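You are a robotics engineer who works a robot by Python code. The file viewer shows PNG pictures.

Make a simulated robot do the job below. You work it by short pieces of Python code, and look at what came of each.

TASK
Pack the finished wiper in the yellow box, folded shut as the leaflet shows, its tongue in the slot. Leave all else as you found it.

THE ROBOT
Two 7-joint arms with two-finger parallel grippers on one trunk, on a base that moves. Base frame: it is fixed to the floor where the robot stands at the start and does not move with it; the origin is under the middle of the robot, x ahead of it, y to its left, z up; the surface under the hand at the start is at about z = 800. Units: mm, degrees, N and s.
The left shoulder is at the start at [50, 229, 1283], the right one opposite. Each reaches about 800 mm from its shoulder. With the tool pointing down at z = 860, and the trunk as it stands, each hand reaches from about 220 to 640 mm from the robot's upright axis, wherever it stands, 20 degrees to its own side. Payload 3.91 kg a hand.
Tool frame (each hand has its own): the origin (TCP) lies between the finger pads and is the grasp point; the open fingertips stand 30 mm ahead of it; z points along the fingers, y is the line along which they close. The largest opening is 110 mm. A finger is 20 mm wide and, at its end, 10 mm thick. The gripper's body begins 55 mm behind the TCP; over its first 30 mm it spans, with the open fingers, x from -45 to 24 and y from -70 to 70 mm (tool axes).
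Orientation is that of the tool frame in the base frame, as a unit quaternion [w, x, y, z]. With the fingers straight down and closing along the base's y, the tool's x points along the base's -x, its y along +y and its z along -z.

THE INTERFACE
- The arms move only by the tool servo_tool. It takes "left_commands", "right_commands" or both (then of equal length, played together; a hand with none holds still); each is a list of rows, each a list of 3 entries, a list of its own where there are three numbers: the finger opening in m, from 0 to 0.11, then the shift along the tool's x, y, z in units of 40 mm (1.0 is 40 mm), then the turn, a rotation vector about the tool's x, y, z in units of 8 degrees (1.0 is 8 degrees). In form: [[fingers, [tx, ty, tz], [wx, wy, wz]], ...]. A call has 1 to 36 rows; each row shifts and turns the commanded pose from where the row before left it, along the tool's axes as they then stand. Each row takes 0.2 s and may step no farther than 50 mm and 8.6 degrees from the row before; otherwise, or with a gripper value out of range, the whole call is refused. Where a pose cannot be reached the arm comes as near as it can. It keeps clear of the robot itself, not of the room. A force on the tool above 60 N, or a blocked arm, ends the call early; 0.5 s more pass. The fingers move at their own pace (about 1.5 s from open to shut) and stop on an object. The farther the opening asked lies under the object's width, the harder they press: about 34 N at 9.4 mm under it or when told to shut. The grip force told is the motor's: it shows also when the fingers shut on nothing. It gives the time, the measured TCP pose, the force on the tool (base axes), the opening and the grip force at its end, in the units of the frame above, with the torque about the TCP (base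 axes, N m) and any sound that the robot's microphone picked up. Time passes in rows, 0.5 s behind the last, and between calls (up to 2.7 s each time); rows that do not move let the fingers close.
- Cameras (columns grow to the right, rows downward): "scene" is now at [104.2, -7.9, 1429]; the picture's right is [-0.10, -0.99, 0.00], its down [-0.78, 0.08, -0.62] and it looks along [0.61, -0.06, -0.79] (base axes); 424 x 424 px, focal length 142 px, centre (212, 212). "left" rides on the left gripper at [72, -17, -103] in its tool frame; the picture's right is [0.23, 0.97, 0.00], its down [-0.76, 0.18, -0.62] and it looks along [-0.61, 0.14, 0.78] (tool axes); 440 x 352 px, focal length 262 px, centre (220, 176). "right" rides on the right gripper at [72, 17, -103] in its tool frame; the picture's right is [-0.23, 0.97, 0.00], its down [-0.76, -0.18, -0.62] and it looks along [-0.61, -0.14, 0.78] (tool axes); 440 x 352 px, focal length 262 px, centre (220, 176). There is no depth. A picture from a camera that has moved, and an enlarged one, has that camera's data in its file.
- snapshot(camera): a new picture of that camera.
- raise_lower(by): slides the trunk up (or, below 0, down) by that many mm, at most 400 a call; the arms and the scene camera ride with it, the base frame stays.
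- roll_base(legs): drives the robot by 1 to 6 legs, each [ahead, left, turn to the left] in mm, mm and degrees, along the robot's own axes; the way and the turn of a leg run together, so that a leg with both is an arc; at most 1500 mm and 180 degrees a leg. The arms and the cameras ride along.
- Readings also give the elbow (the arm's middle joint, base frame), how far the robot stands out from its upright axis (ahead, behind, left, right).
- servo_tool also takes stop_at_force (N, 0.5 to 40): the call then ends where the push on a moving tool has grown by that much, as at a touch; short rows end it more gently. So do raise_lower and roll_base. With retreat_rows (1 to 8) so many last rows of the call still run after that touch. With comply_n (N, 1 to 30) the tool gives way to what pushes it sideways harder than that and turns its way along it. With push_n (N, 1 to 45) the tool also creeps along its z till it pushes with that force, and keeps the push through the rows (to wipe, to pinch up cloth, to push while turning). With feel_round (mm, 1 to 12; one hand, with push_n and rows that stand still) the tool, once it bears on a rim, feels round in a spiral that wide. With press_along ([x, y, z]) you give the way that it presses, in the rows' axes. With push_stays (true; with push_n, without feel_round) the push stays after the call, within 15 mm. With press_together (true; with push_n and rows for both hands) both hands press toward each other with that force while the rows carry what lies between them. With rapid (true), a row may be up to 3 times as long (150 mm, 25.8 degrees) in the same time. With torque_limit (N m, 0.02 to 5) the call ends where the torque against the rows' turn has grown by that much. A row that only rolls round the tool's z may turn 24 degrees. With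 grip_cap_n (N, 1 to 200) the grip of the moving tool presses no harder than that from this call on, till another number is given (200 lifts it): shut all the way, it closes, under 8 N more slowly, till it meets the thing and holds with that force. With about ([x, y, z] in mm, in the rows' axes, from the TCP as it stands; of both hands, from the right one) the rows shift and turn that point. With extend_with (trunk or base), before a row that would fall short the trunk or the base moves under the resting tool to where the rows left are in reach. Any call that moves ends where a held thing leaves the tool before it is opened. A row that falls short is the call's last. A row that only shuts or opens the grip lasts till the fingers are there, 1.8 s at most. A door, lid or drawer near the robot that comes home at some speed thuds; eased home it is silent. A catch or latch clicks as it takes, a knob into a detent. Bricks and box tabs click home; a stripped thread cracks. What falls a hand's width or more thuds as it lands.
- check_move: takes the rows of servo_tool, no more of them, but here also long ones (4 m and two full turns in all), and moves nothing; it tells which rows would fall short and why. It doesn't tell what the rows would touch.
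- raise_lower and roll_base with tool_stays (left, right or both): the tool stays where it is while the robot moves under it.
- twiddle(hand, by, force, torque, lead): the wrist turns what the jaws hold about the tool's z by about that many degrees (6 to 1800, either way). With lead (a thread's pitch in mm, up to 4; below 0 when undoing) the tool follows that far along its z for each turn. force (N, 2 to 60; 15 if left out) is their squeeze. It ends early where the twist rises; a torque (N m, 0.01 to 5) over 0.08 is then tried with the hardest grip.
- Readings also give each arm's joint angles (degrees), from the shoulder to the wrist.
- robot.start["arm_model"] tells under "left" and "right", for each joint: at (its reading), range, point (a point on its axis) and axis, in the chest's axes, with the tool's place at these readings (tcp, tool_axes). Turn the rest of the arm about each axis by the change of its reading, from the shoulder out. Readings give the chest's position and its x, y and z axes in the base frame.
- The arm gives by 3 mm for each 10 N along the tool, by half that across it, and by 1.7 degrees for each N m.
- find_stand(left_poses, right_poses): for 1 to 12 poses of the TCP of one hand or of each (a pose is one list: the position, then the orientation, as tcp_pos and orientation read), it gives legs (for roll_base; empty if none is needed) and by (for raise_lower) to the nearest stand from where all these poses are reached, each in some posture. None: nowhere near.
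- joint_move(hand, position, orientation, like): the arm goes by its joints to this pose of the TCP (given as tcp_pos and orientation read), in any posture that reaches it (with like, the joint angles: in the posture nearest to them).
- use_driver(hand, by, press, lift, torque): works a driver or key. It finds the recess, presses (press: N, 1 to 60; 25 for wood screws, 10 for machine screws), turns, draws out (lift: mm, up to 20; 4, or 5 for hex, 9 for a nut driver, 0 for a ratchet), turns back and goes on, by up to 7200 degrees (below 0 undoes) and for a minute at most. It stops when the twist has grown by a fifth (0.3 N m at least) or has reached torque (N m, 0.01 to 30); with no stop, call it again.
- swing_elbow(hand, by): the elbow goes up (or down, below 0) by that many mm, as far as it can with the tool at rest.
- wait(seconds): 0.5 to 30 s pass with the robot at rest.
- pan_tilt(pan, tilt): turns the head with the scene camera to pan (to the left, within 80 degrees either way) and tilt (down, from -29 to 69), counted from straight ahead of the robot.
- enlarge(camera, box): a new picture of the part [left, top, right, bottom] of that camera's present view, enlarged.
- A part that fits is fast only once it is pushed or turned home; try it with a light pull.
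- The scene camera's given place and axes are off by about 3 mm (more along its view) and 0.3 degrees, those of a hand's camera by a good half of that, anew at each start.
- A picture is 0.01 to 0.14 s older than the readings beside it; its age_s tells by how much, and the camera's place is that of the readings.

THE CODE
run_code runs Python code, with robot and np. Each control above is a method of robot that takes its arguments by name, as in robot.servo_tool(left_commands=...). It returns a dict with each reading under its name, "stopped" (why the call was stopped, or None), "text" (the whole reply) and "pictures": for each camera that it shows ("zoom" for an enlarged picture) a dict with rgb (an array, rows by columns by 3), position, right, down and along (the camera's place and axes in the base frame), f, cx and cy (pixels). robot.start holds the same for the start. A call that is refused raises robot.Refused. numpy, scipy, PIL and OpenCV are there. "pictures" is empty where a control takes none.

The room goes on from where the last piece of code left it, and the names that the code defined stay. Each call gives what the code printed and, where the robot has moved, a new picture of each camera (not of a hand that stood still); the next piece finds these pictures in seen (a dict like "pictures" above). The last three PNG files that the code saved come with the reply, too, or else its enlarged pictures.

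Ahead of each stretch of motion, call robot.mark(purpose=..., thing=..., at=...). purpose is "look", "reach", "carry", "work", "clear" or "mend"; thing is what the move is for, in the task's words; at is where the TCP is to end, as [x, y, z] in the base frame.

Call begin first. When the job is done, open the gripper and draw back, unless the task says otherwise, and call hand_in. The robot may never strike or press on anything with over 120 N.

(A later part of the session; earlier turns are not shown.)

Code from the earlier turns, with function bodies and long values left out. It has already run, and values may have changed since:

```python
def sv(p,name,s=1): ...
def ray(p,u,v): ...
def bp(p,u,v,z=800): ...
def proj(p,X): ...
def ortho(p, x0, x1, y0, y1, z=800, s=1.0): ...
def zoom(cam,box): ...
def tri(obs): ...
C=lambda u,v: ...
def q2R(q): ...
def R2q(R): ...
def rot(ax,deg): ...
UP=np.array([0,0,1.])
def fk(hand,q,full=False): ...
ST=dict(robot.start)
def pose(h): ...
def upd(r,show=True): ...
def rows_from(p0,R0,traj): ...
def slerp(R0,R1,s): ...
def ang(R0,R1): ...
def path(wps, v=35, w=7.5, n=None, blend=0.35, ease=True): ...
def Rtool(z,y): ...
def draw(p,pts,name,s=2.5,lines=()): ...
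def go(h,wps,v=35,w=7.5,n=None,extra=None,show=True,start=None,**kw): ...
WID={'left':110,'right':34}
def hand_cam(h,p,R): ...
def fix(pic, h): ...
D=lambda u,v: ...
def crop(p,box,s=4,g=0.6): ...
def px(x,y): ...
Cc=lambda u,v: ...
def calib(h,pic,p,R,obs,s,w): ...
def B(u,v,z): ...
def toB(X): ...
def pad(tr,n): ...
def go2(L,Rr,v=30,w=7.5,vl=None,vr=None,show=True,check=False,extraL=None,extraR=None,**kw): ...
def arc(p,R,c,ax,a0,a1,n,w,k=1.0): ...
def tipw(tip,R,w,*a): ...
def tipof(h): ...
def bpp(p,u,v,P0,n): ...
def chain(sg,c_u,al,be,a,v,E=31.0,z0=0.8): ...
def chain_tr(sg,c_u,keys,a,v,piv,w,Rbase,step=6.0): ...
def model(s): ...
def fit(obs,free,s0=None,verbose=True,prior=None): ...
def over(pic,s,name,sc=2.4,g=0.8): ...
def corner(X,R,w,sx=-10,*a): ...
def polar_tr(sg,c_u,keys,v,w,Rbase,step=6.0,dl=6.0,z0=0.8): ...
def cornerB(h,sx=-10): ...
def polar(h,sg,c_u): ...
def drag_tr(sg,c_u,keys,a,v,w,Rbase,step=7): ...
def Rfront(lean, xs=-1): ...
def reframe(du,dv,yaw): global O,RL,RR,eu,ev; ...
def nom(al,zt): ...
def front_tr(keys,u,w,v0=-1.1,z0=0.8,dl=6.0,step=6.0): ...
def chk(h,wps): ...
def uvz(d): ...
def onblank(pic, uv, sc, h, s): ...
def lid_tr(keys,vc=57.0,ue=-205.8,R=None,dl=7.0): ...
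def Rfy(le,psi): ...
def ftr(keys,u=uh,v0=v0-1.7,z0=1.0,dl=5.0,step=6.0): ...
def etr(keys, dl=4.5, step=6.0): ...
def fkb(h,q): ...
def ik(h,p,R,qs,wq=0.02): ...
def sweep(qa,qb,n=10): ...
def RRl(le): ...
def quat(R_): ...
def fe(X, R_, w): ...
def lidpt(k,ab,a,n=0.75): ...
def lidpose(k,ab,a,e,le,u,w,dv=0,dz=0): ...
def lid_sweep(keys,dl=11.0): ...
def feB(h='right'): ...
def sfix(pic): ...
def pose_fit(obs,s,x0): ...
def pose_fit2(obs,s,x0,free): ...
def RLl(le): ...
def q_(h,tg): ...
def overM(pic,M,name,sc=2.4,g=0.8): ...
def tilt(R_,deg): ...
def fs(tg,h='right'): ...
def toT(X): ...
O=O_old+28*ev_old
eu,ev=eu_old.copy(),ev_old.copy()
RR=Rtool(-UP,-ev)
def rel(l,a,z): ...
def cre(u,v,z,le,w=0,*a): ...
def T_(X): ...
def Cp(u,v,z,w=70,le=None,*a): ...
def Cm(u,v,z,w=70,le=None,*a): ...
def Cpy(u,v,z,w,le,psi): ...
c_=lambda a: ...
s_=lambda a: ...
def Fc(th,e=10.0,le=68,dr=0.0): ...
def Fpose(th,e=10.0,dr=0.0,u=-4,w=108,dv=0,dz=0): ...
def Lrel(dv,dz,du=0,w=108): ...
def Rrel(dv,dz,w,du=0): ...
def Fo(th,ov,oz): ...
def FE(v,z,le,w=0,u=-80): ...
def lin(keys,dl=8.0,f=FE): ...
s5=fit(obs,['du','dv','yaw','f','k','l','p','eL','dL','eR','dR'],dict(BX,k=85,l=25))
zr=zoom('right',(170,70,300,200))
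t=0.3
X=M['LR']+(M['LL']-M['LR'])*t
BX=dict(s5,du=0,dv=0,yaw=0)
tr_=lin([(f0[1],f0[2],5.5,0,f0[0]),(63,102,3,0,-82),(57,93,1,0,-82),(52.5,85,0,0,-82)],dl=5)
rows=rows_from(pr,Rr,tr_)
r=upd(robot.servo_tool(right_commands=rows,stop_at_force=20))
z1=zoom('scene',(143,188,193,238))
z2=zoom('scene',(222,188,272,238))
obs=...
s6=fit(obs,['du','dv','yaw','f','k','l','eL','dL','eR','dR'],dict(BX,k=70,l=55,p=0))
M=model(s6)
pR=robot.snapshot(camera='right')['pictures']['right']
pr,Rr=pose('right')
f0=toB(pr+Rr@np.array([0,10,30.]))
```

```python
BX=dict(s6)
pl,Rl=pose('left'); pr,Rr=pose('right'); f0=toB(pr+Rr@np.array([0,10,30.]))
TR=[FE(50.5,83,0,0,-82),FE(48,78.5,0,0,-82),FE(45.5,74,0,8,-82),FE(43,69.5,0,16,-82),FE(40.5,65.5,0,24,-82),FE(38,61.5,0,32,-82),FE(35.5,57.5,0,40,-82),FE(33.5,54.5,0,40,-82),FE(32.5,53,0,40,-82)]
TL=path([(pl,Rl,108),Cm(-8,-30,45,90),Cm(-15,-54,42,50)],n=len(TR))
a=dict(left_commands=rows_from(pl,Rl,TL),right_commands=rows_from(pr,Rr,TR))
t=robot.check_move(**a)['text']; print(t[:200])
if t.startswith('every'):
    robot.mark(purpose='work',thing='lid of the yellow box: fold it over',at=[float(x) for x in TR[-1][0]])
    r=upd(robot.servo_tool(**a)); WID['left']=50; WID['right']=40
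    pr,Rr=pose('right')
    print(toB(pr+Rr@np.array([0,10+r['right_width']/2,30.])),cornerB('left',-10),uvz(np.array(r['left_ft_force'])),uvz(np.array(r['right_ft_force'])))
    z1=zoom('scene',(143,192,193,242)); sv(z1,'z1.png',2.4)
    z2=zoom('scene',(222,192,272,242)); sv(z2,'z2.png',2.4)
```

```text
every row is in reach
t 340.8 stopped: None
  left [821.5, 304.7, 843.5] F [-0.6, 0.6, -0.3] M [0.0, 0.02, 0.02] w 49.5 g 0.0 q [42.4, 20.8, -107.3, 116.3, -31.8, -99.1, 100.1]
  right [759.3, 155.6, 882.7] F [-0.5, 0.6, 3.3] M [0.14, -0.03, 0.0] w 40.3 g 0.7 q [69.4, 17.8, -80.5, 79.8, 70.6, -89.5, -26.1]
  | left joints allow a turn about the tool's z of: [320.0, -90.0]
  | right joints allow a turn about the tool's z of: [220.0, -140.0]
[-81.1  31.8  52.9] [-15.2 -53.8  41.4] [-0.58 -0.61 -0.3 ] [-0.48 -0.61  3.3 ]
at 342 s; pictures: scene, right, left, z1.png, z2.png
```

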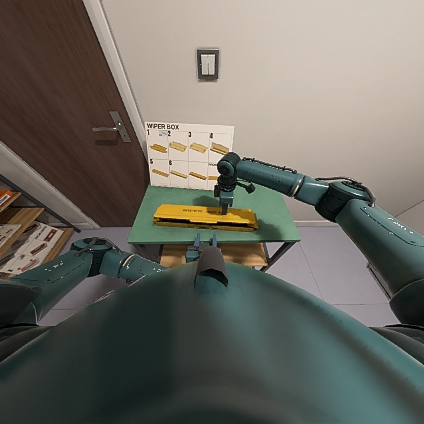

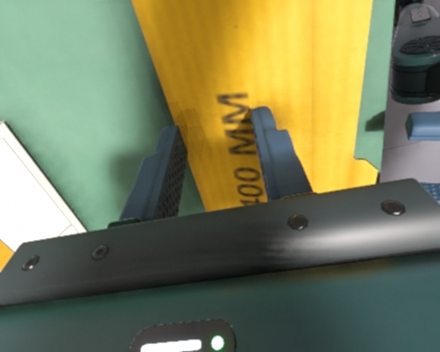

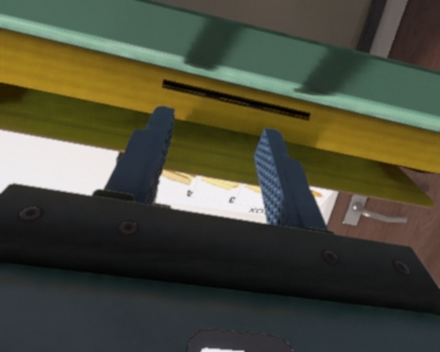

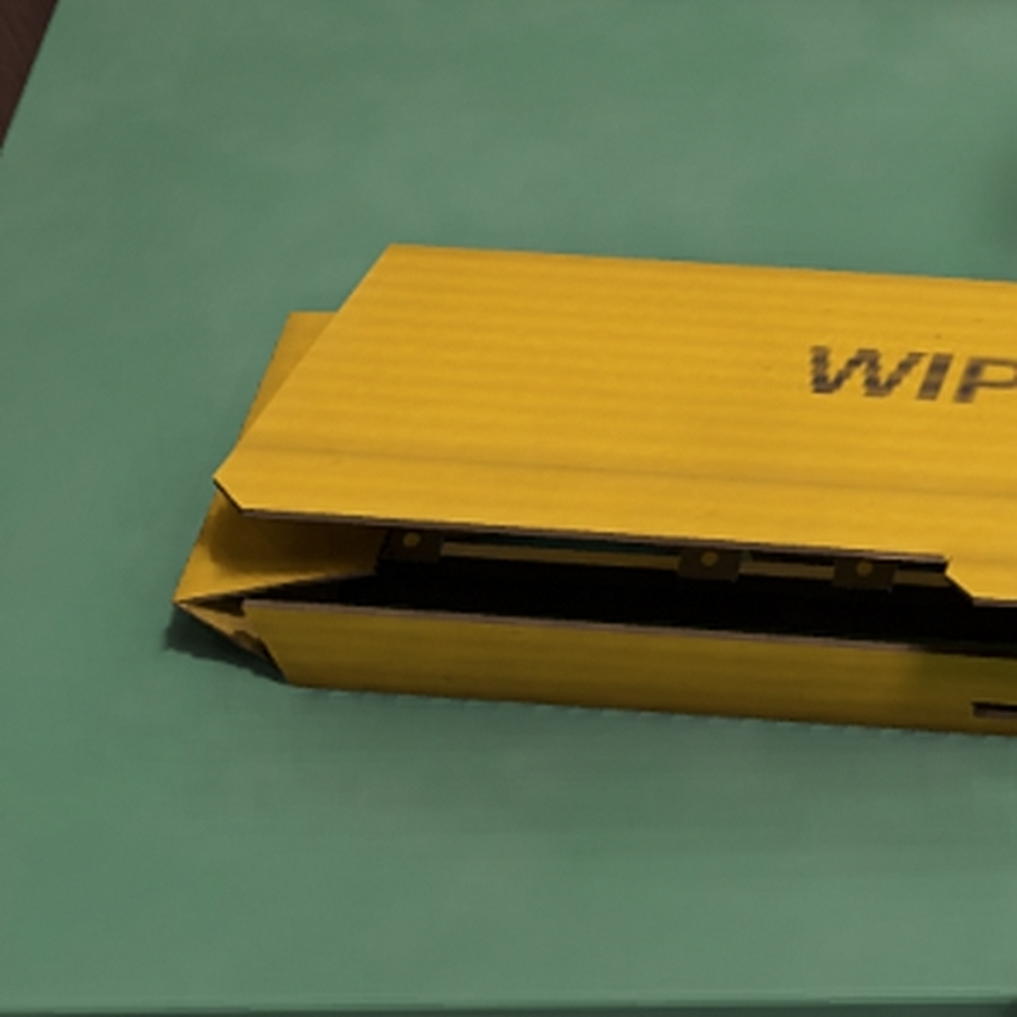

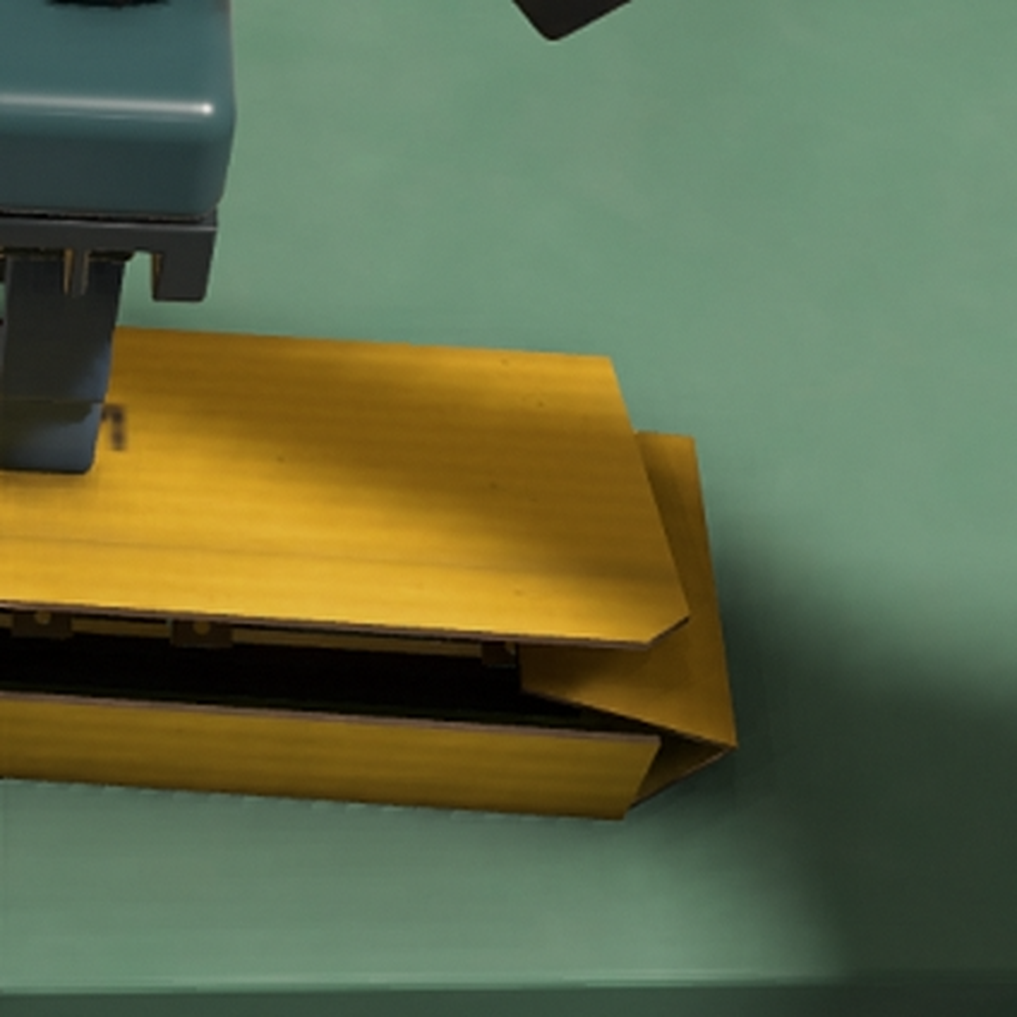

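```python
pL=robot.snapshot(camera='left')['pictures']['left']
pR=robot.snapshot(camera='right')['pictures']['right']
obs=[(sfix(z1),2.4,{'P0L':(214,479),'P1L':(242,512),'T0L':(946,558),'T2L':(973,602),'KL':(389,245),'LL':(238,444),'FL':(244,602),'BfL':(286,680),'EfL':(173,603),'EbL':(289,313),'DfL':(376,569)}),
     (sfix(z2),2.4,{'P0R':(689,617),'P1R':(648,645),'KR':(611,358),'LR':(678,574),'FR':(661,739),'BfR':(624,816),'EfR':(737,747),'EbR':(695,438),'DfR':(523,691)})]
s7=fit(obs,['du','dv','yaw','f','k','l','eL','dL','eR','dR'],dict(BX,k=80,l=80,p=0,dL=110,dR=110))
M=model(s7); print({k:toB(M[k]) for k in('DbL','DbR','FL','FR','P1R','LR','KR','KL','T2L','T2R')})
over(fix(pR,'right'),s7,'o1.png'); over(fix(pL,'left'),s7,'o2.png')
pr,Rr=pose('right'); f0=toB(pr+Rr@np.array([0,30.15,30.])); X=M['KR']+(M['KL']-M['KR'])*0.3; print(toB(X),'a',np.linalg.norm(f0[1:]-toB(X)[1:]))
```

```text
{'du': 1.0, 'dv': -6.3, 'yaw': 1.2, 'f': 84.3, 'k': 61.8, 'l': 99.1, 'eL': 52.6, 'dL': 114.0, 'eR': 55.0, 'dR': 113.6} res mm [-0.3  0.1  0.  -0.1  0.3  0.1 -1.1 -0.7  0.  -0.1  0.1  0.3 -0.1  0.
  2.6 -0.6  0.5  0.7  1.1  1.3 -0.3  0.3  0.1 -0.2 -0.6 -0.1 -0.2 -0.3
 -0.   0.8 -0.4 -0.  -0.9 -1.2 -0.1  0.8 -0.4  0.9 -0.3 -0.2]
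{'DbL': array([180.6,  71.5,  36.4]), 'DbR': array([-180.5,   63.7,   35.6]), 'FL': array([207.5,  -5.2,  35. ]), 'FR': array([-205.4,  -14.1,   35. ]), 'P1R': array([-195.1,  -13.8,   67.8]), 'LR': array([-205.9,    7.3,   60.4]), 'KR': array([-207.6,   85.9,   33.1]), 'KL': array([205.3,  94.8,  33.1]), 'T2L': array([ 50.3, -20.3,  71.9]), 'T2R': array([-47.7, -22.4,  71.9])}
[-83.7  88.6  33.1] a 60.15214044404405
at 342 s; pictures: o1.png, o2.png
```

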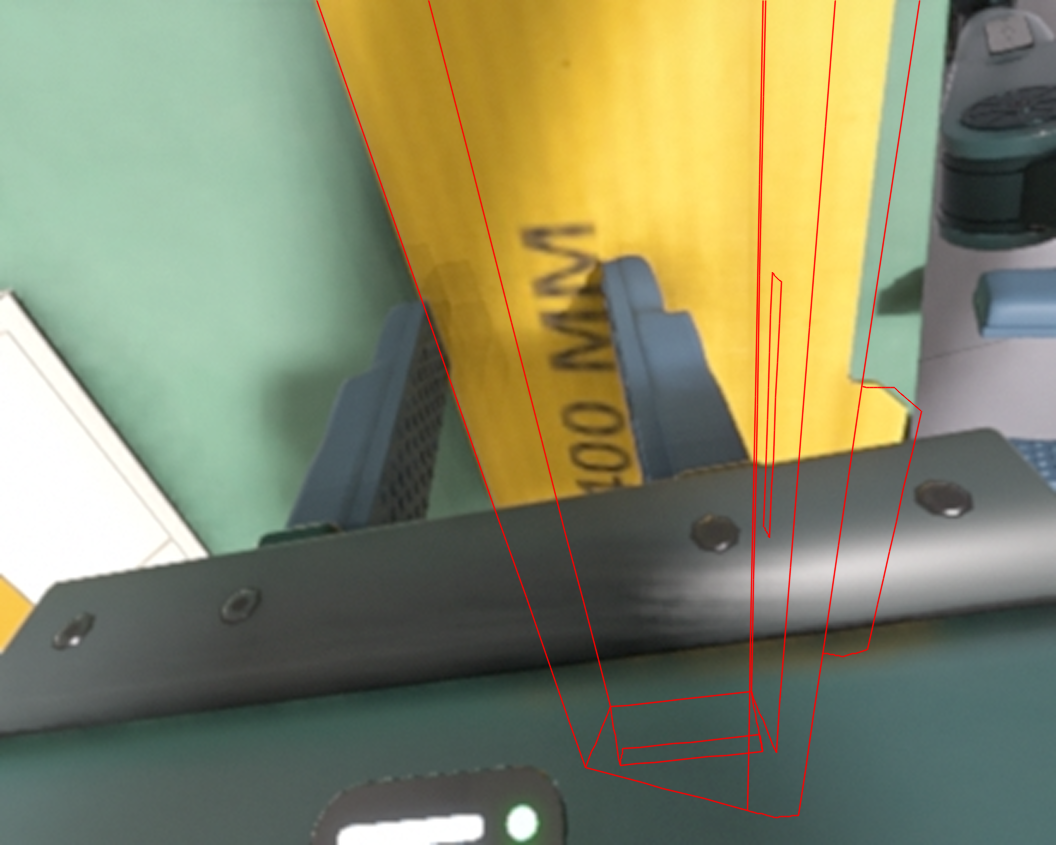

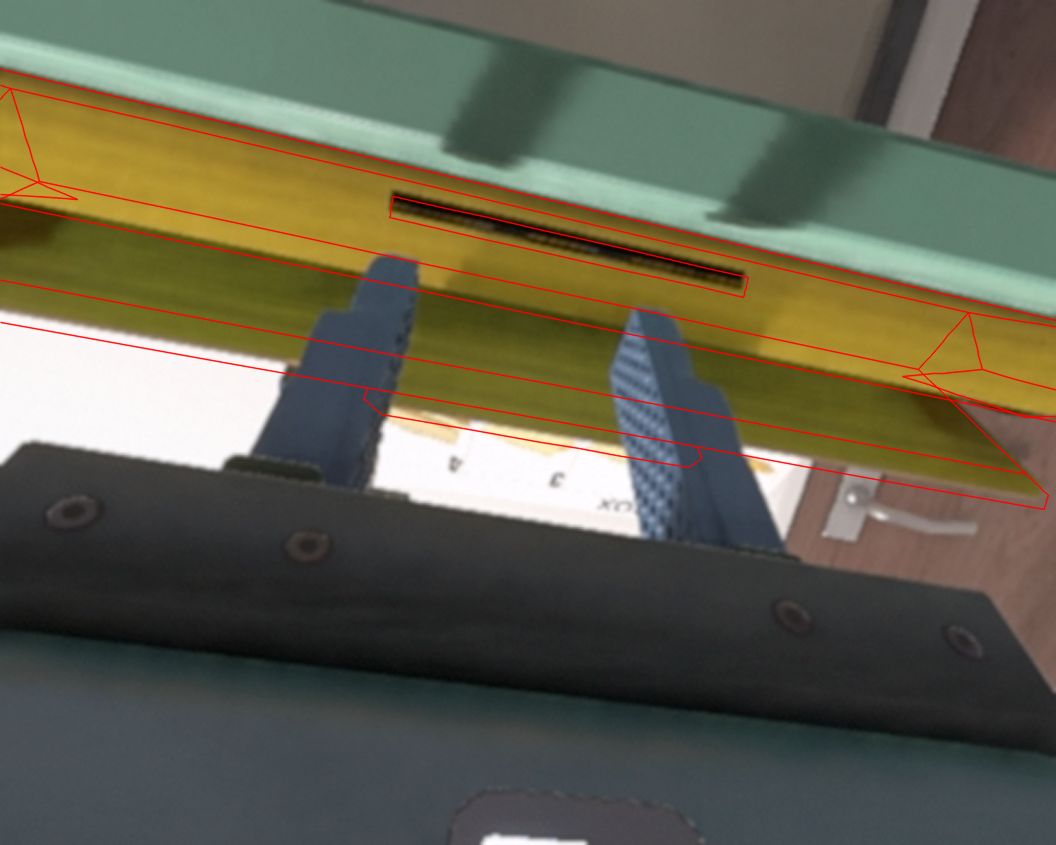

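```python
reframe(s7['du'],s7['dv'],s7['yaw']); BX=dict(s7,du=0,dv=0,yaw=0)
pr,Rr=pose('right'); f0=toB(pr+Rr@np.array([0,30.15,30.])); print(f0,cornerB('left',-10), toB(np.array([768.3,654.6,800])))
u0=f0[0]
TR=[FE(38,52.6,0,47,u0),FE(35,52.2,0,47,u0),FE(31.5,51.2,0,47,u0),FE(28,50,0,47,u0),FE(24.5,48.3,0,47,u0),FE(21.5,46.5,0,47,u0),FE(19.5,45,0,47,u0)]
robot.mark(purpose='work',thing='lid of the yellow box: close it',at=[float(x) for x in TR[-1][0]])
r=upd(robot.servo_tool(right_commands=rows_from(pr,Rr,TR))); WID['right']=47
pr,Rr=pose('right')
print(toB(pr+Rr@np.array([0,10+r['right_width']/2,30.])),cornerB('left',-10),uvz(np.array(r['left_ft_force'])),uvz(np.array(r['right_ft_force'])))
z1=zoom('scene',(143,195,193,245)); sv(z1,'z1.png',2.4)
z2=zoom('scene',(222,195,272,245)); sv(z2,'z2.png',2.4)
```

```text
[-81.2  39.9  52.9] [-17.2 -47.1  41.4] [ -69.8 -428.8    0. ]
t 343.5 stopped: None
  left [821.5, 304.4, 843.6] F [1.3, 0.9, 0.4] M [0.0, 0.01, -0.02] w 49.5 g 0.0 q [42.4, 20.8, -107.2, 116.3, -31.7, -99.1, 100.1]
  right [758.2, 172.6, 873.2] F [0.3, -0.7, 2.1] M [0.02, 0.01, -0.07] w 47.0 g 0.1 q [68.0, 19.0, -81.2, 84.3, 68.9, -89.5, -21.8]
  | right joints allow a turn about the tool's z of: [220.0, -150.0]
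[-82.1  19.8  43.1] [-17.2 -46.8  41.5] [ 1.3 -0.9  0.4] [0.3 0.7 2.1]
at 344 s; pictures: scene, right, z1.png, z2.png
```

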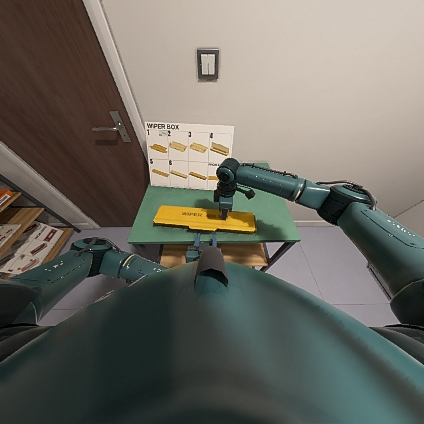

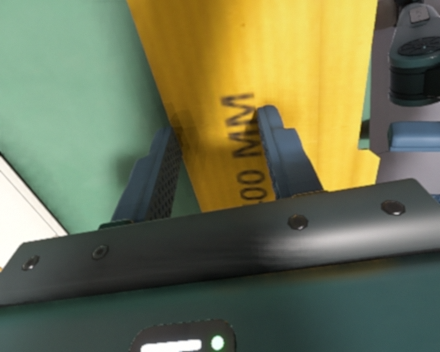

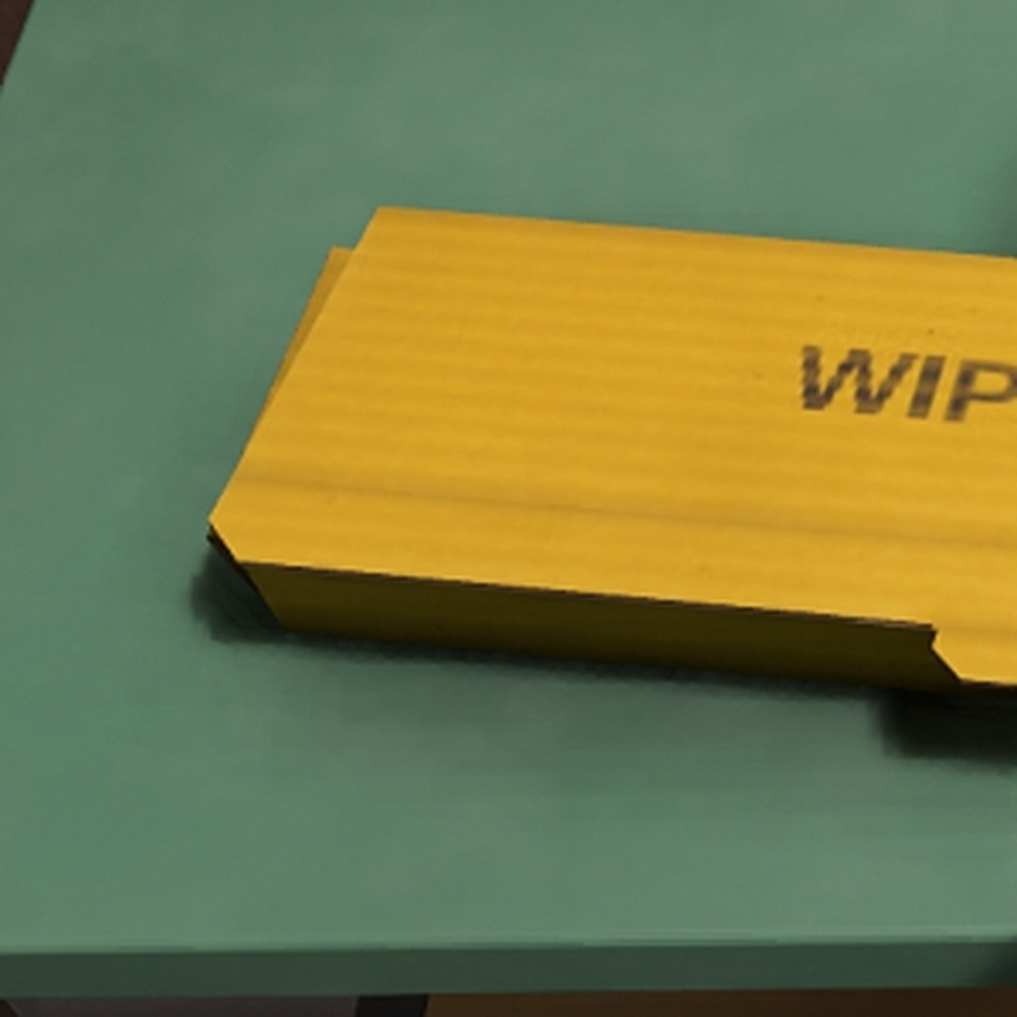

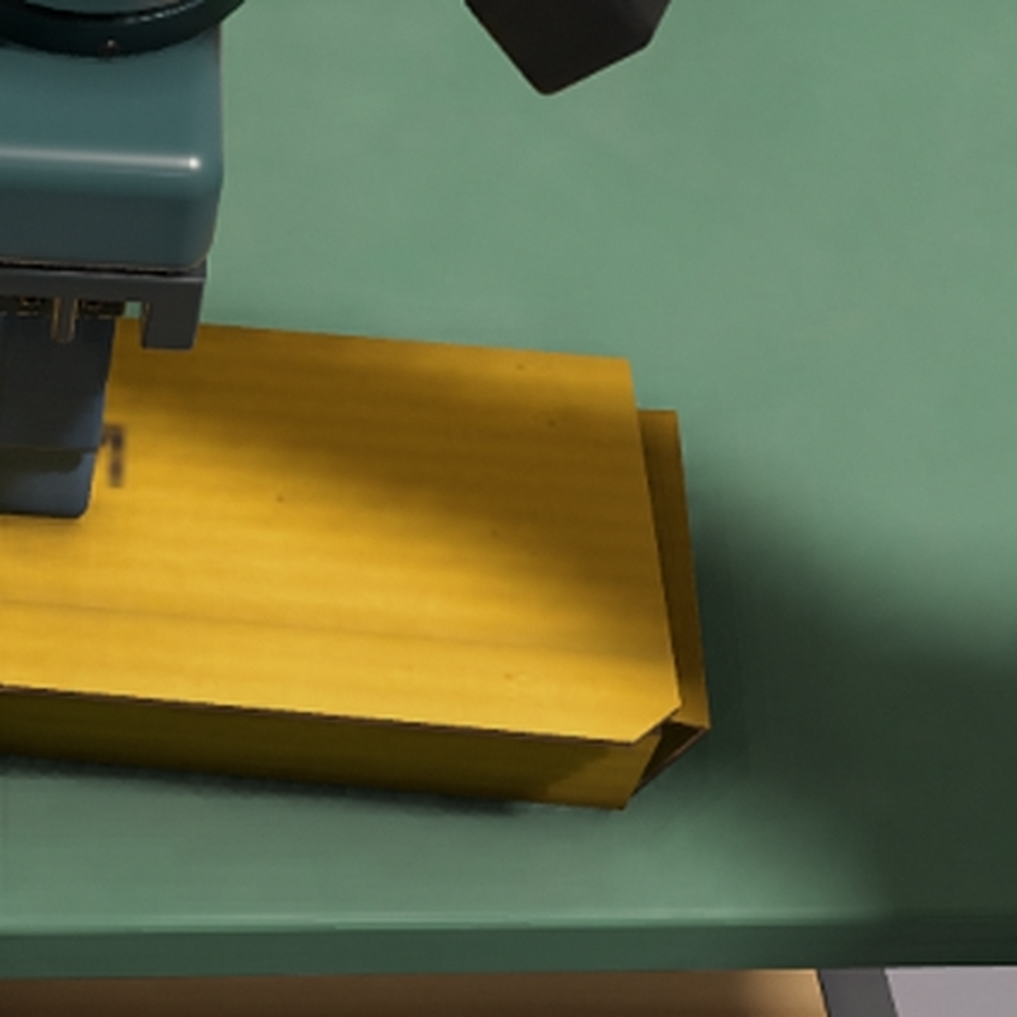

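```python
pL=robot.snapshot(camera='left')['pictures']['left']
pR=robot.snapshot(camera='right')['pictures']['right']
obs=[(sfix(z1),2.4,{'P0L':(208,521),'P1L':(238,562),'T0L':(933,626),'T2L':(959,682),'KL':(378,208),'LL':(234,474),'BfL':(281,623),'EfL':(207,538),'EbL':(331,248)}),
     (sfix(z2),2.4,{'P0R':(680,706),'P1R':(634,743),'KR':(629,360),'LR':(672,656),'BfR':(627,805),'EfR':(710,727),'EbR':(678,411)})]
s8=fit(obs,['du','dv','yaw','k','l','eL','eR'],dict(BX,k=80,l=92,p=0,dL=105,dR=105))
M=model(s8); print({k:toB(M[k]) for k in('FL','FR','P1R','LR','KR','KL','T2L','T2R')})
over(fix(pR,'right'),s8,'o1.png'); over(fix(pL,'left'),s8,'o2.png')
pr,Rr=pose('right'); f0=toB(pr+Rr@np.array([0,33.5,30.])); X=M['KR']+(M['KL']-M['KR'])*0.3; print(toB(X),'a',np.linalg.norm(f0[1:]-toB(X)[1:]))
print('table edge',toB(bp(sfix(z1),0,948/2.4)),toB(bp(sfix(z2),1000/2.4,920/2.4)))
```

```text
{'du': 0.7, 'dv': -6.7, 'yaw': 1.4, 'k': 76.3, 'l': 95.9, 'eL': 72.6, 'eR': 69.5} res mm [ 0.1  0.   0.1  0.2  0.5 -0.1 -0.9 -0.7  0.   0.  -0.2  0.4  2.4 -0.1
 -0.1  0.4  0.2  0.7 -0.1  0.1 -0.6  0.   0.  -0.   0.1  0.1 -1.2 -1.2
 -0.2  0.7 -0.3  0.7]
{'FL': array([207.2,  -4.8,  35. ]), 'FR': array([-205.7,  -15.2,   35. ]), 'P1R': array([-195.1,  -28.3,   50.7]), 'LR': array([-205.9,   -6.1,   47.6]), 'KR': array([-208. ,   76.3,   36.4]), 'KL': array([204.9,  86.7,  36.4]), 'T2L': array([ 50.4, -34.5,  52.4]), 'T2R': array([-47.6, -36.9,  52.4])}
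[-84.1  79.4  36.4] a 59.97541162843321
table edge [241.7 -80.6   0. ] [-279.5  -32.9    0. ]
at 344 s; pictures: o1.png, o2.png
```

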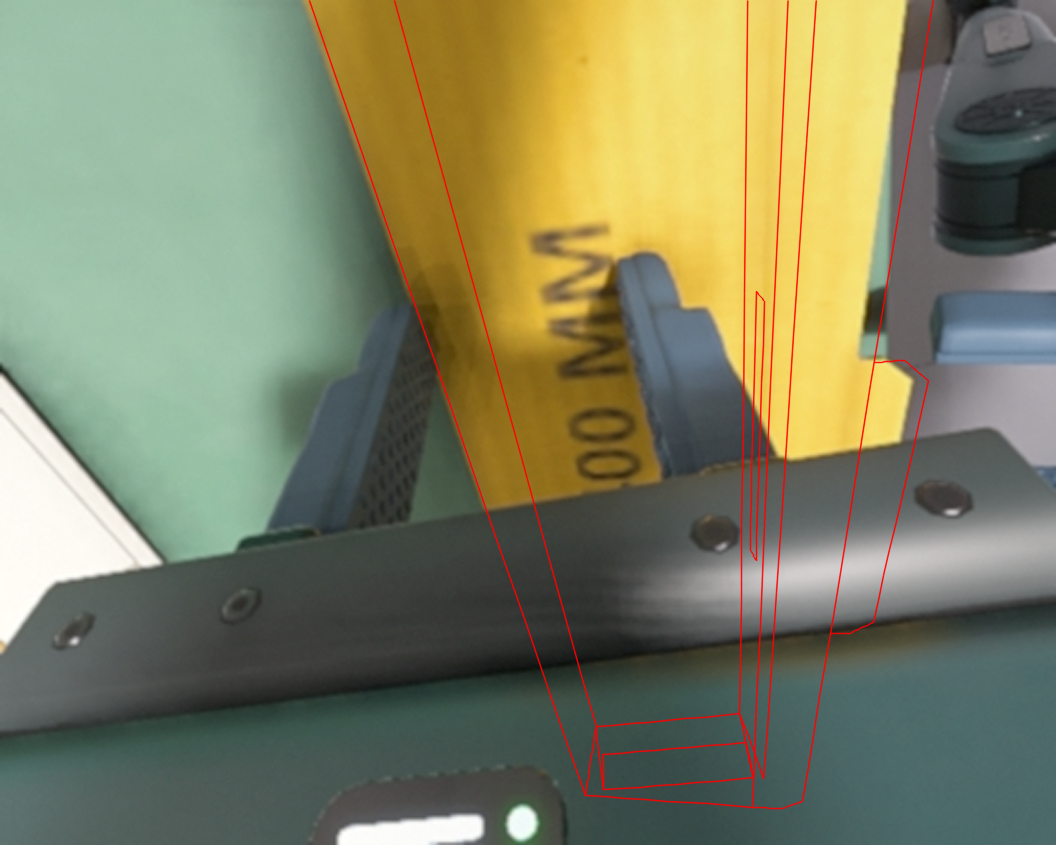

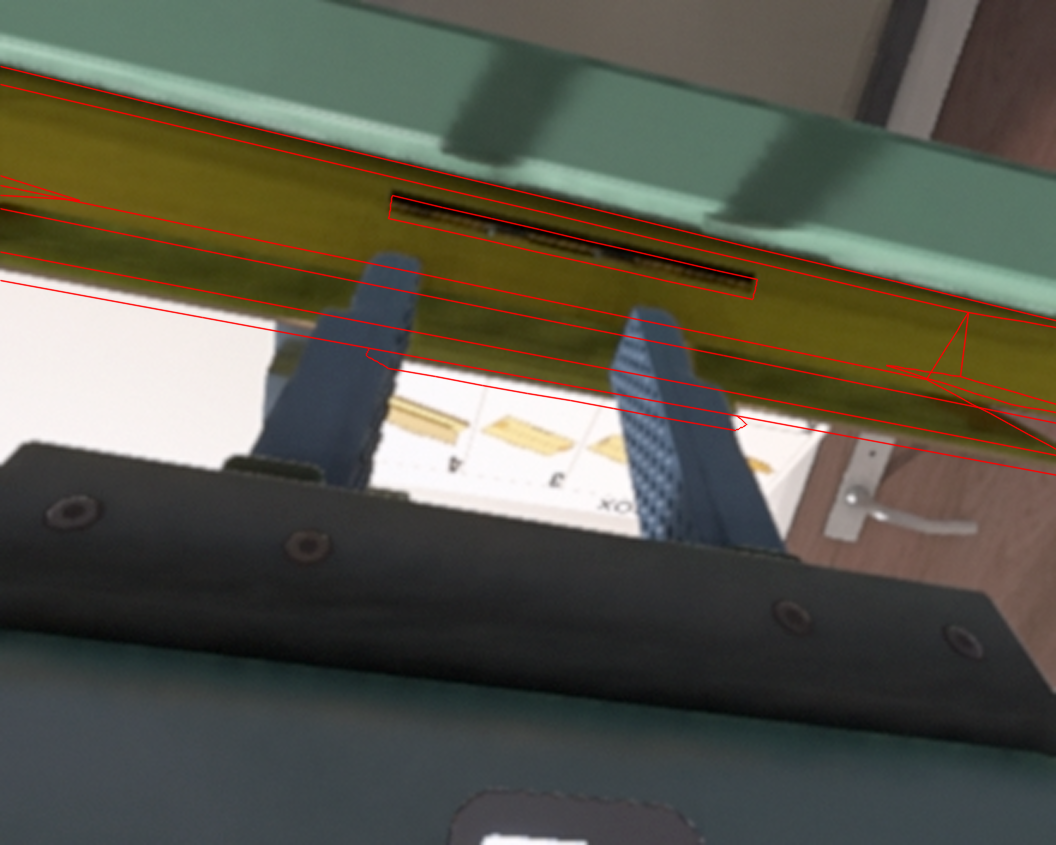

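```python
RR_old=RR.copy(); eu_old=eu.copy()
reframe(s8['du'],s8['dv'],s8['yaw']); BX=dict(s8,du=0,dv=0,yaw=0)
RYAW=RR_old@RR.T
pl,Rl=pose('left'); pr,Rr=pose('right'); f0=toB(pr+Rr@np.array([0,33.5,30.])); print(f0,cornerB('left',-10))
u0=f0[0]
def FY(v,z,le,w=47): return fe(B(u0,v,z),RYAW@RRl(le),w)
TR=[FY(28.5,43,-1),FY(28.2,42.5,-2.5),FY(27.5,41,-4),FY(26,38.5,-4),FY(24,36,-4),FY(21.5,33.5,-4),FY(19.3,31.5,-4),FY(17.5,30.5,-4),FY(17,30.5,-4)]
TL=pad(path([(pl,Rl,50),Cm(-16,-54,47,50)],n=5),len(TR))
a=dict(left_commands=rows_from(pl,Rl,TL),right_commands=rows_from(pr,Rr,TR))
t=robot.check_move(**a)['text']; print(t[:200])
if t.startswith('every'):
    robot.mark(purpose='work',thing='lid of the yellow box: hold it shut',at=[float(x) for x in TR[-1][0]])
    r=upd(robot.servo_tool(**a))
    pr,Rr=pose('right')
    print(toB(pr+Rr@np.array([0,33.5,30.])),toB(pr+Rr@np.array([0,-27,30.])),cornerB('left',-10),uvz(np.array(r['left_ft_force'])),uvz(np.array(r['right_ft_force'])))
    z1=zoom('scene',(143,195,193,245)); sv(z1,'z1.png',2.4)
    z2=zoom('scene',(222,195,272,245)); sv(z2,'z2.png',2.4)
```

```text
[-82.   28.6  43.1] [-18.9 -39.7  41.5]
every row is in reach
t 345.5 stopped: None
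  left [825.5, 318.7, 849.3] F [0.2, -0.7, 0.3] M [0.02, -0.01, -0.02] w 49.5 g 0.0 q [42.4, 22.9, -109.3, 119.6, -34.1, -99.0, 99.3]
  right [759.0, 179.1, 867.3] F [-2.0, -3.2, 18.2] M [-0.49, 0.04, 0.01] w 47.5 g 1.1 q [66.8, 18.8, -80.5, 83.0, 70.6, -89.8, -22.5]
  | left joints allow a turn about the tool's z of: [320.0, -90.0]
  | right joints allow a turn about the tool's z of: [210.0, -150.0]
[-80.8  20.6  38.9] [-79.4  81.   36.1] [-16.5 -54.   47.5] [0.21 0.7  0.3 ] [-1.93  3.24 18.2 ]
at 346 s; pictures: scene, right, left, z1.png, z2.png
```

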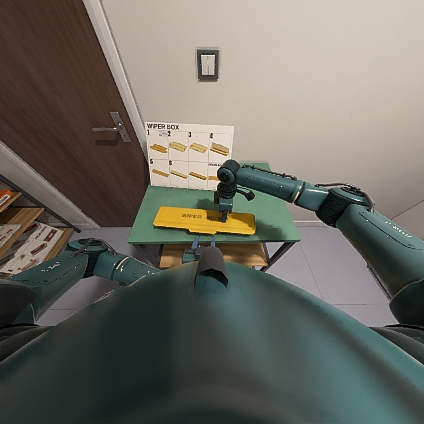

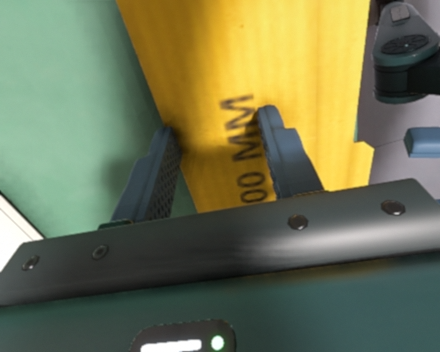

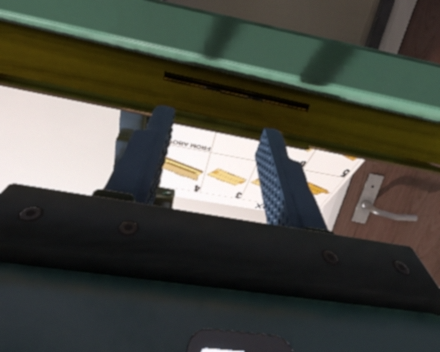

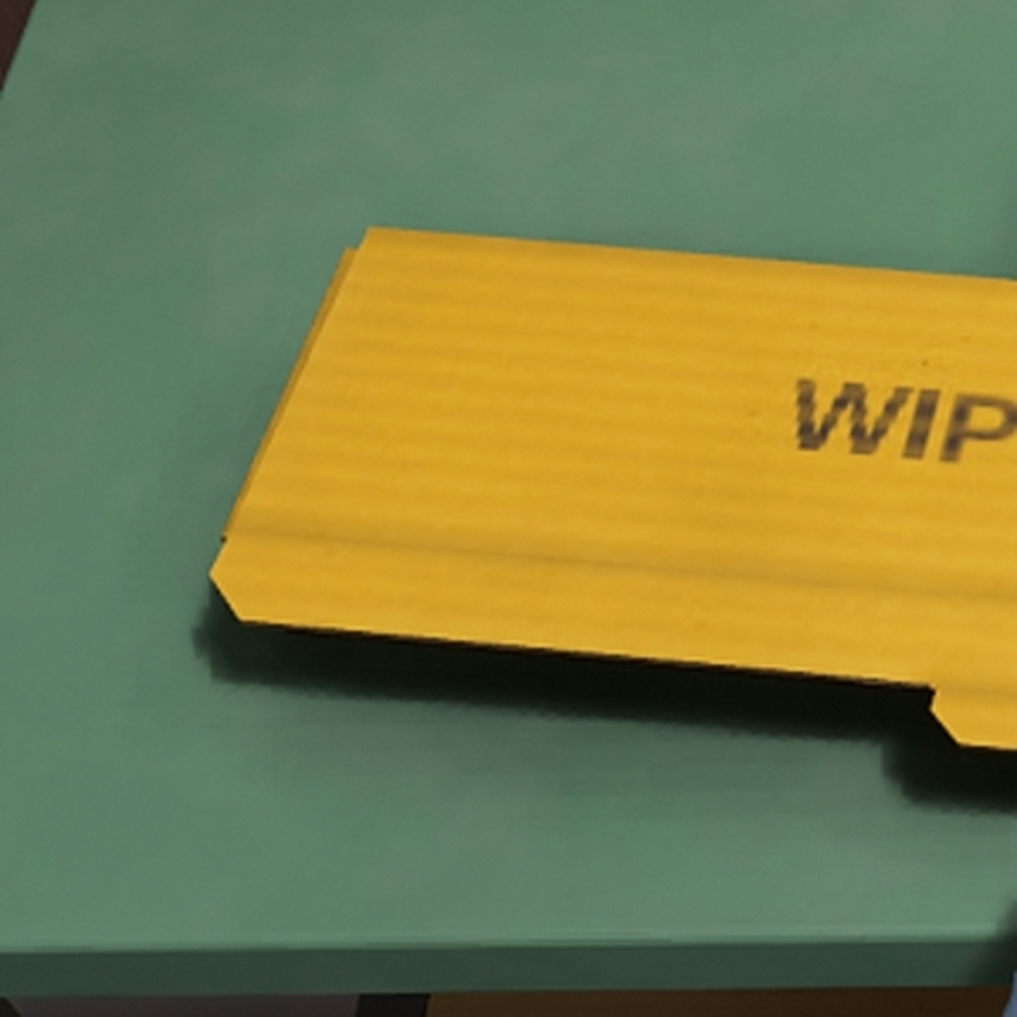

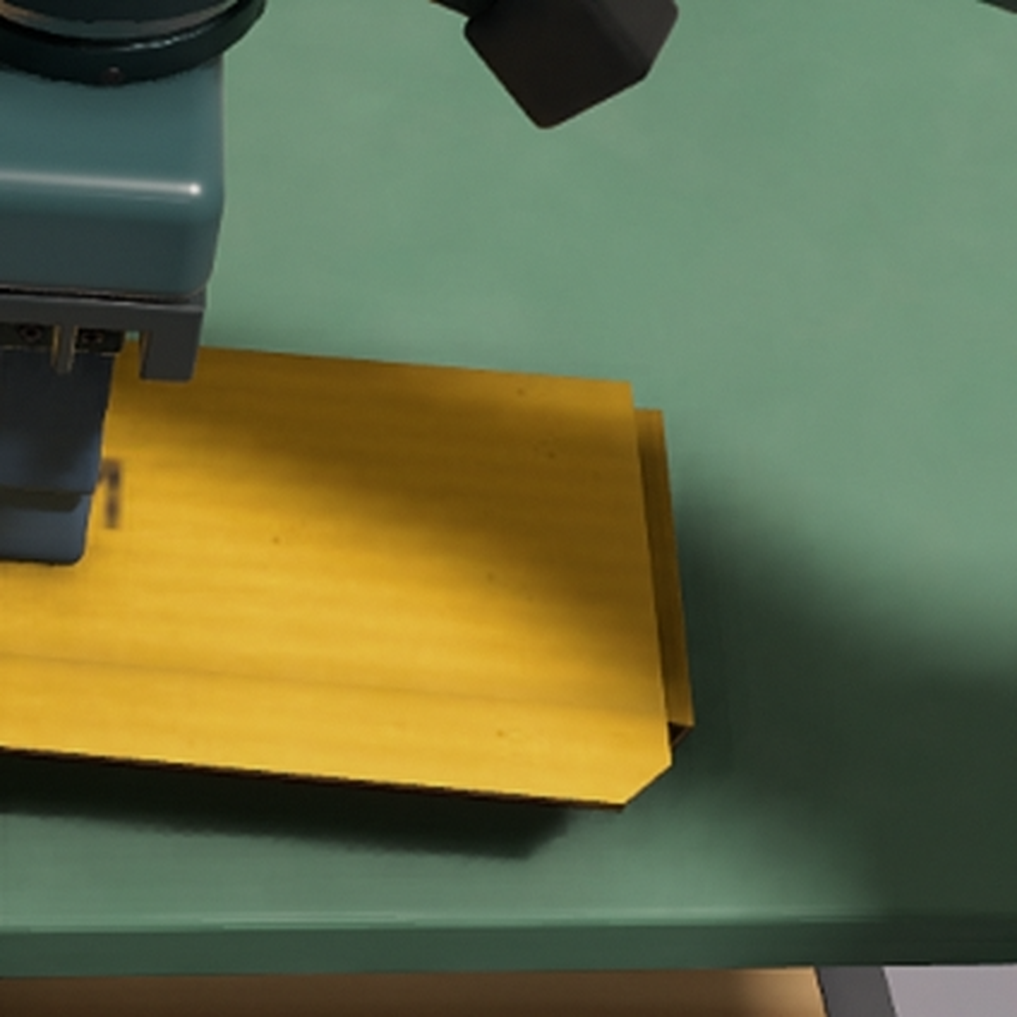

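```python
zl=zoom('left',(135,50,335,190)); sv(zl,'zl.png',2.4)
zr=zoom('right',(320,90,440,190)); sv(zr,'zr.png',2)
z3=zoom('scene',(182,212,226,246)); sv(z3,'z3.png',2)
```

```text
at 346 s; pictures: zl.png, zr.png, z3.png
```

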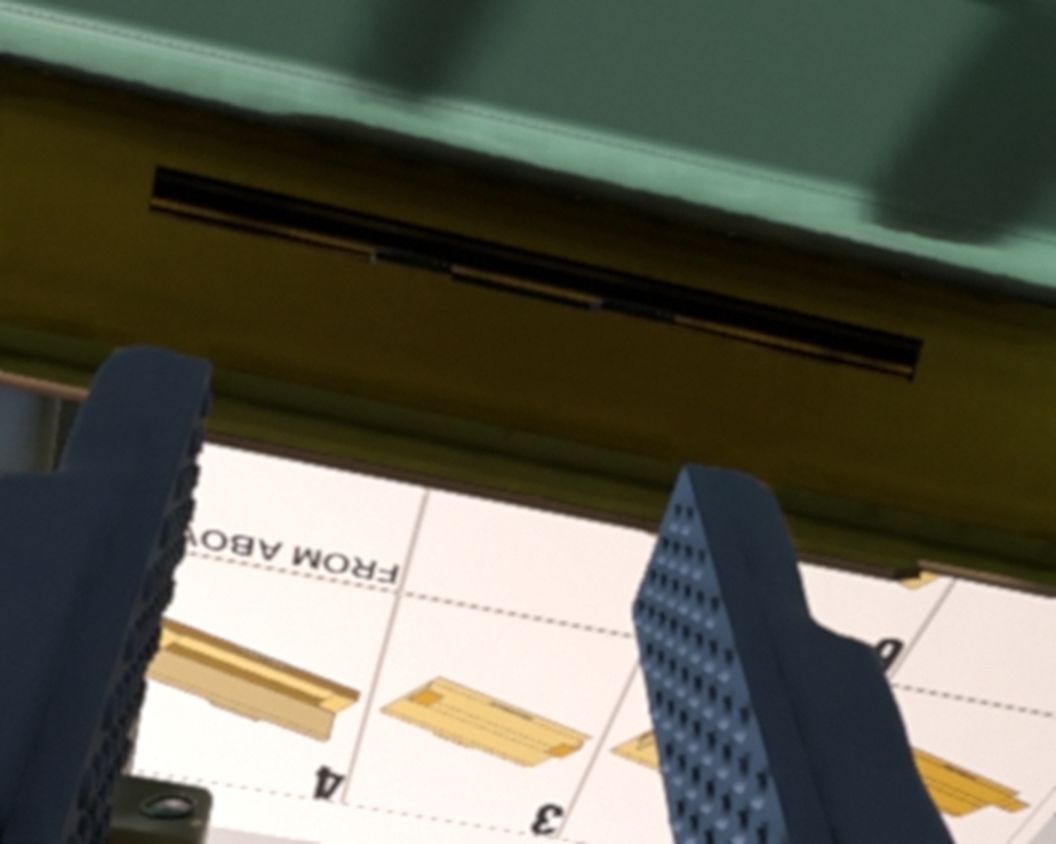

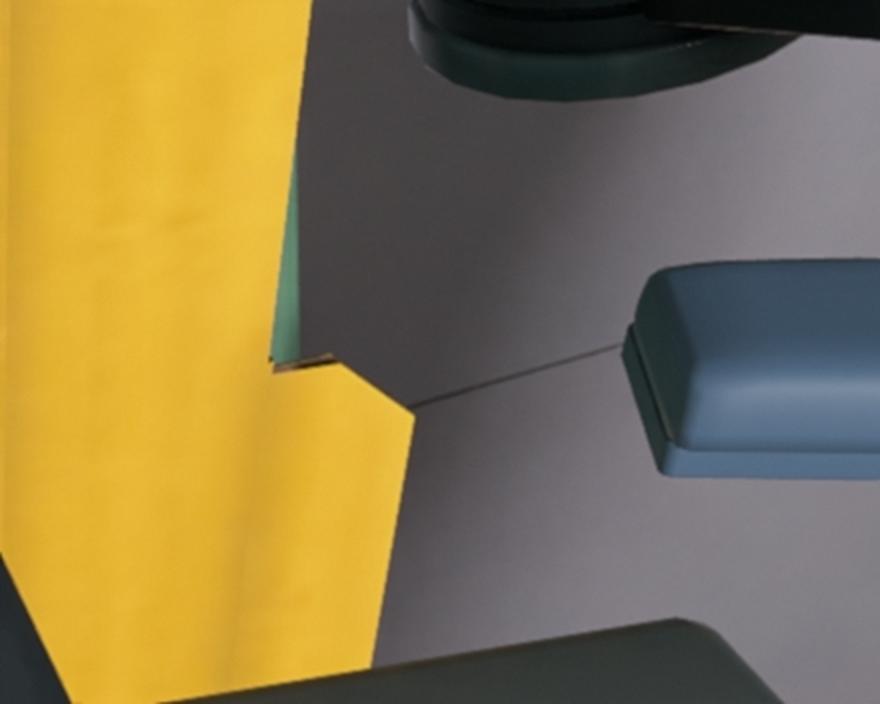

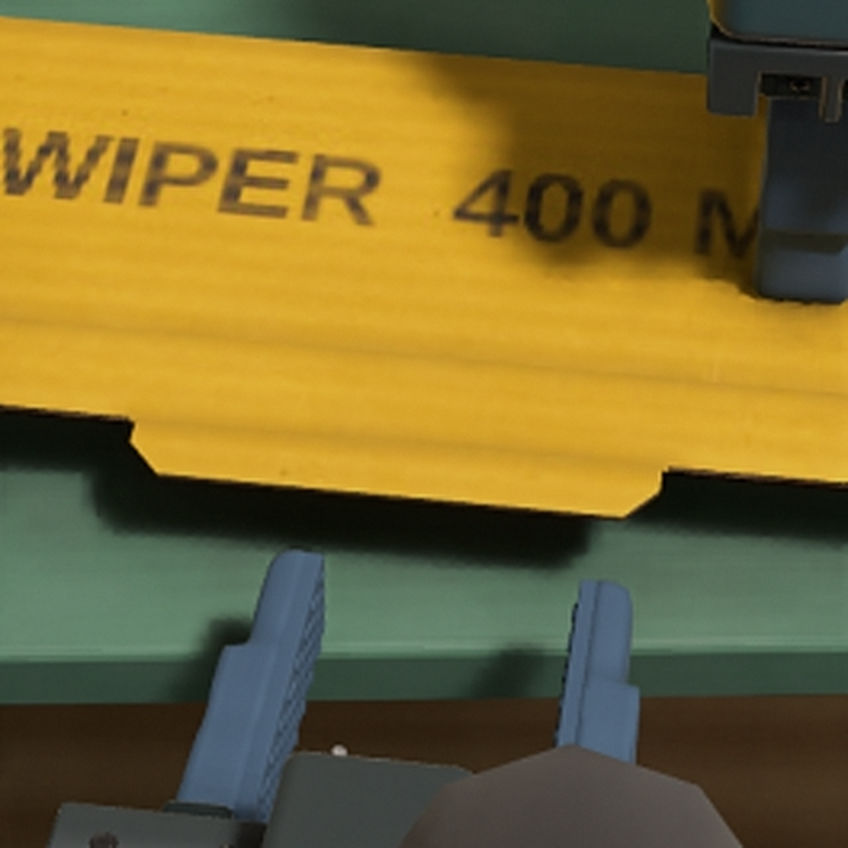

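```python
fl=fix(zl,'left'); fr=fix(zr,'right'); s3_=sfix(z3)
for n,a,b in(('T2R',(415,415),(625,517)),('T1R',(341,363),(661,492)),('T0R',(273,373),(663,470))):
    X,res=tri([(fr,a[0]/2,a[1]/2),(s3_,b[0]/2,b[1]/2)]); print(n,toB(X),res)
X,res=tri([(fl,897/2.4,579/2.4),(s3_,158/2,474/2)]); print('T2L',toB(X),res)
def cutv(pic,uv,sc,v):
    d=ray(pic,uv[0]/sc,uv[1]/sc); t=(v-(pic['position']-O)@ev)/(d@ev); return toB(pic['position']+t*d)
for v in(-2,0):
    print(v,[cutv(fl,uv,2.4,v) for uv in((157,167),(150,208),(922,339),(912,381),(100,75),(1000,290))])
print('T edge',[cutv(fl,uv,2.4,-36) for uv in((210,441),(430,489),(650,532),(897,579))])
print('P edge',[cutv(fl,uv,2.4,-23.5) for uv in((0,385),(80,401),(1050,596))])
pl,Rl=pose('left')
# left finger corners seen by the own camera and by the right camera
for nm,X in(('C+ right inner',pl+Rl@np.array([10,-24.75,30])),('C+ left inner',pl+Rl@np.array([10,24.75,30])),('C- right inner',pl+Rl@np.array([-10,-24.75,30])),('C- left inner',pl+Rl@np.array([-10,24.75,30]))):
    print(nm,toB(X),np.round(proj(fl,X)*2.4),np.round(proj(fr,X)*2),np.round(proj(s3_,X)*2))
```

```text
T2R [-48.2 -36.2  39.8] [0.5 0.5]
T1R [-54.9 -29.4  39.4] [0.6 0.6]
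T0R [-54.9 -24.   38.9] [0.5 0.5]
T2L [ 48.  -36.4  39.2] [0.1 0.1]
-2 [array([-55.5,  -2. ,   8.5]), array([-55.7,  -2. ,  13.8]), array([56.7, -2. ,  8.2]), array([57.1, -2. , 14.2]), array([-64.5,  -2. ,  -1.3]), array([66.1, -2. , -0.9])]
0 [array([-55.7,   0. ,   8.4]), array([-55.9,   0. ,  13.8]), array([57.6, -0. ,  8. ]), array([58. ,  0. , 14.2]), array([-64.8,   0. ,  -1.5]), array([67.1,  0. , -1.1])]
T edge [array([-40.7, -36. ,  39.3]), array([-13.5, -36. ,  39.7]), array([ 14.8, -36. ,  39.6]), array([ 48.3, -36. ,  39.3])]
P edge [array([-68.2, -23.5,  39.1]), array([-58.3, -23.5,  39. ]), array([ 76.6, -23.5,  38.9])]
C+ right inner [-41.2 -61.3  28.8] [202. 364.] [627. 354.] [576. 649.]
C+ left inner [  8.3 -61.5  29. ] [670. 464.] [529. 743.] [332. 626.]
C- right inner [-41.3 -53.9  47.4] [181. 532.] [669. 483.] [580. 571.]
C- left inner [  8.2 -54.1  47.6] [613. 617.] [556. 881.] [332. 548.]
at 346 s; pictures: none, as the robot has not moved
```

```python
pl,Rl=pose('left'); pr,Rr=pose('right')
UL=-15
TL=[Cm(-16,-50,46.5,50),Cm(UL,-44,45.5,50),Cm(UL,-39,44.6,50),Cm(UL,-35.5,44,50),Cm(UL,-33,43.3,50),Cm(UL,-32,42.3,50)]
TR=[(pr-UP*d,Rr,47) for d in(1,2,3,4,4,4)]
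robot.mark(purpose='reach',thing='tongue of the yellow box',at=[float(x) for x in TL[-1][0]])
r=upd(robot.servo_tool(left_commands=rows_from(pl,Rl,TL),right_commands=rows_from(pr,Rr,TR)))
CL=TL[-1]
def rep():
    pr,Rr=pose('right')
    print('R fe',toB(pr+Rr@np.array([0,33.5,30.])),'rear',toB(pr+Rr@np.array([0,-27,30.])),'F',uvz(np.array(ST['right_ft_force'])),'| L C-',cornerB('left',-10),'F',uvz(np.array(ST['left_ft_force'])))
rep()
zl=zoom('left',(135,50,335,190)); sv(zl,'zl.png',2.4)
zr=zoom('right',(320,90,440,190)); sv(zr,'zr.png',2)
```

```text
t 347.6 stopped: None
  left [827.1, 298.4, 844.7] F [2.5, 3.1, 0.2] M [0.01, -0.04, 0.09] w 49.8 g 0.6 q [44.2, 23.4, -107.9, 117.1, -31.3, -95.0, 100.1]
  right [757.4, 176.8, 866.9] F [-1.8, -4.7, 24.5] M [-0.75, 0.09, -0.02] w 47.7 g 2.3 q [66.6, 18.8, -80.5, 83.0, 70.0, -89.3, -22.5]
  | left joints allow a turn about the tool's z of: [320.0, -100.0]
  | right joints allow a turn about the tool's z of: [220.0, -150.0]
R fe [-82.2  23.2  38.1] rear [-81.   83.7  36. ] F [-1.7   4.74 24.5 ] | L C- [-14.8 -33.8  42.8] F [ 2.43 -3.15  0.2 ]
at 348 s; pictures: scene, left, zl.png, zr.png
```

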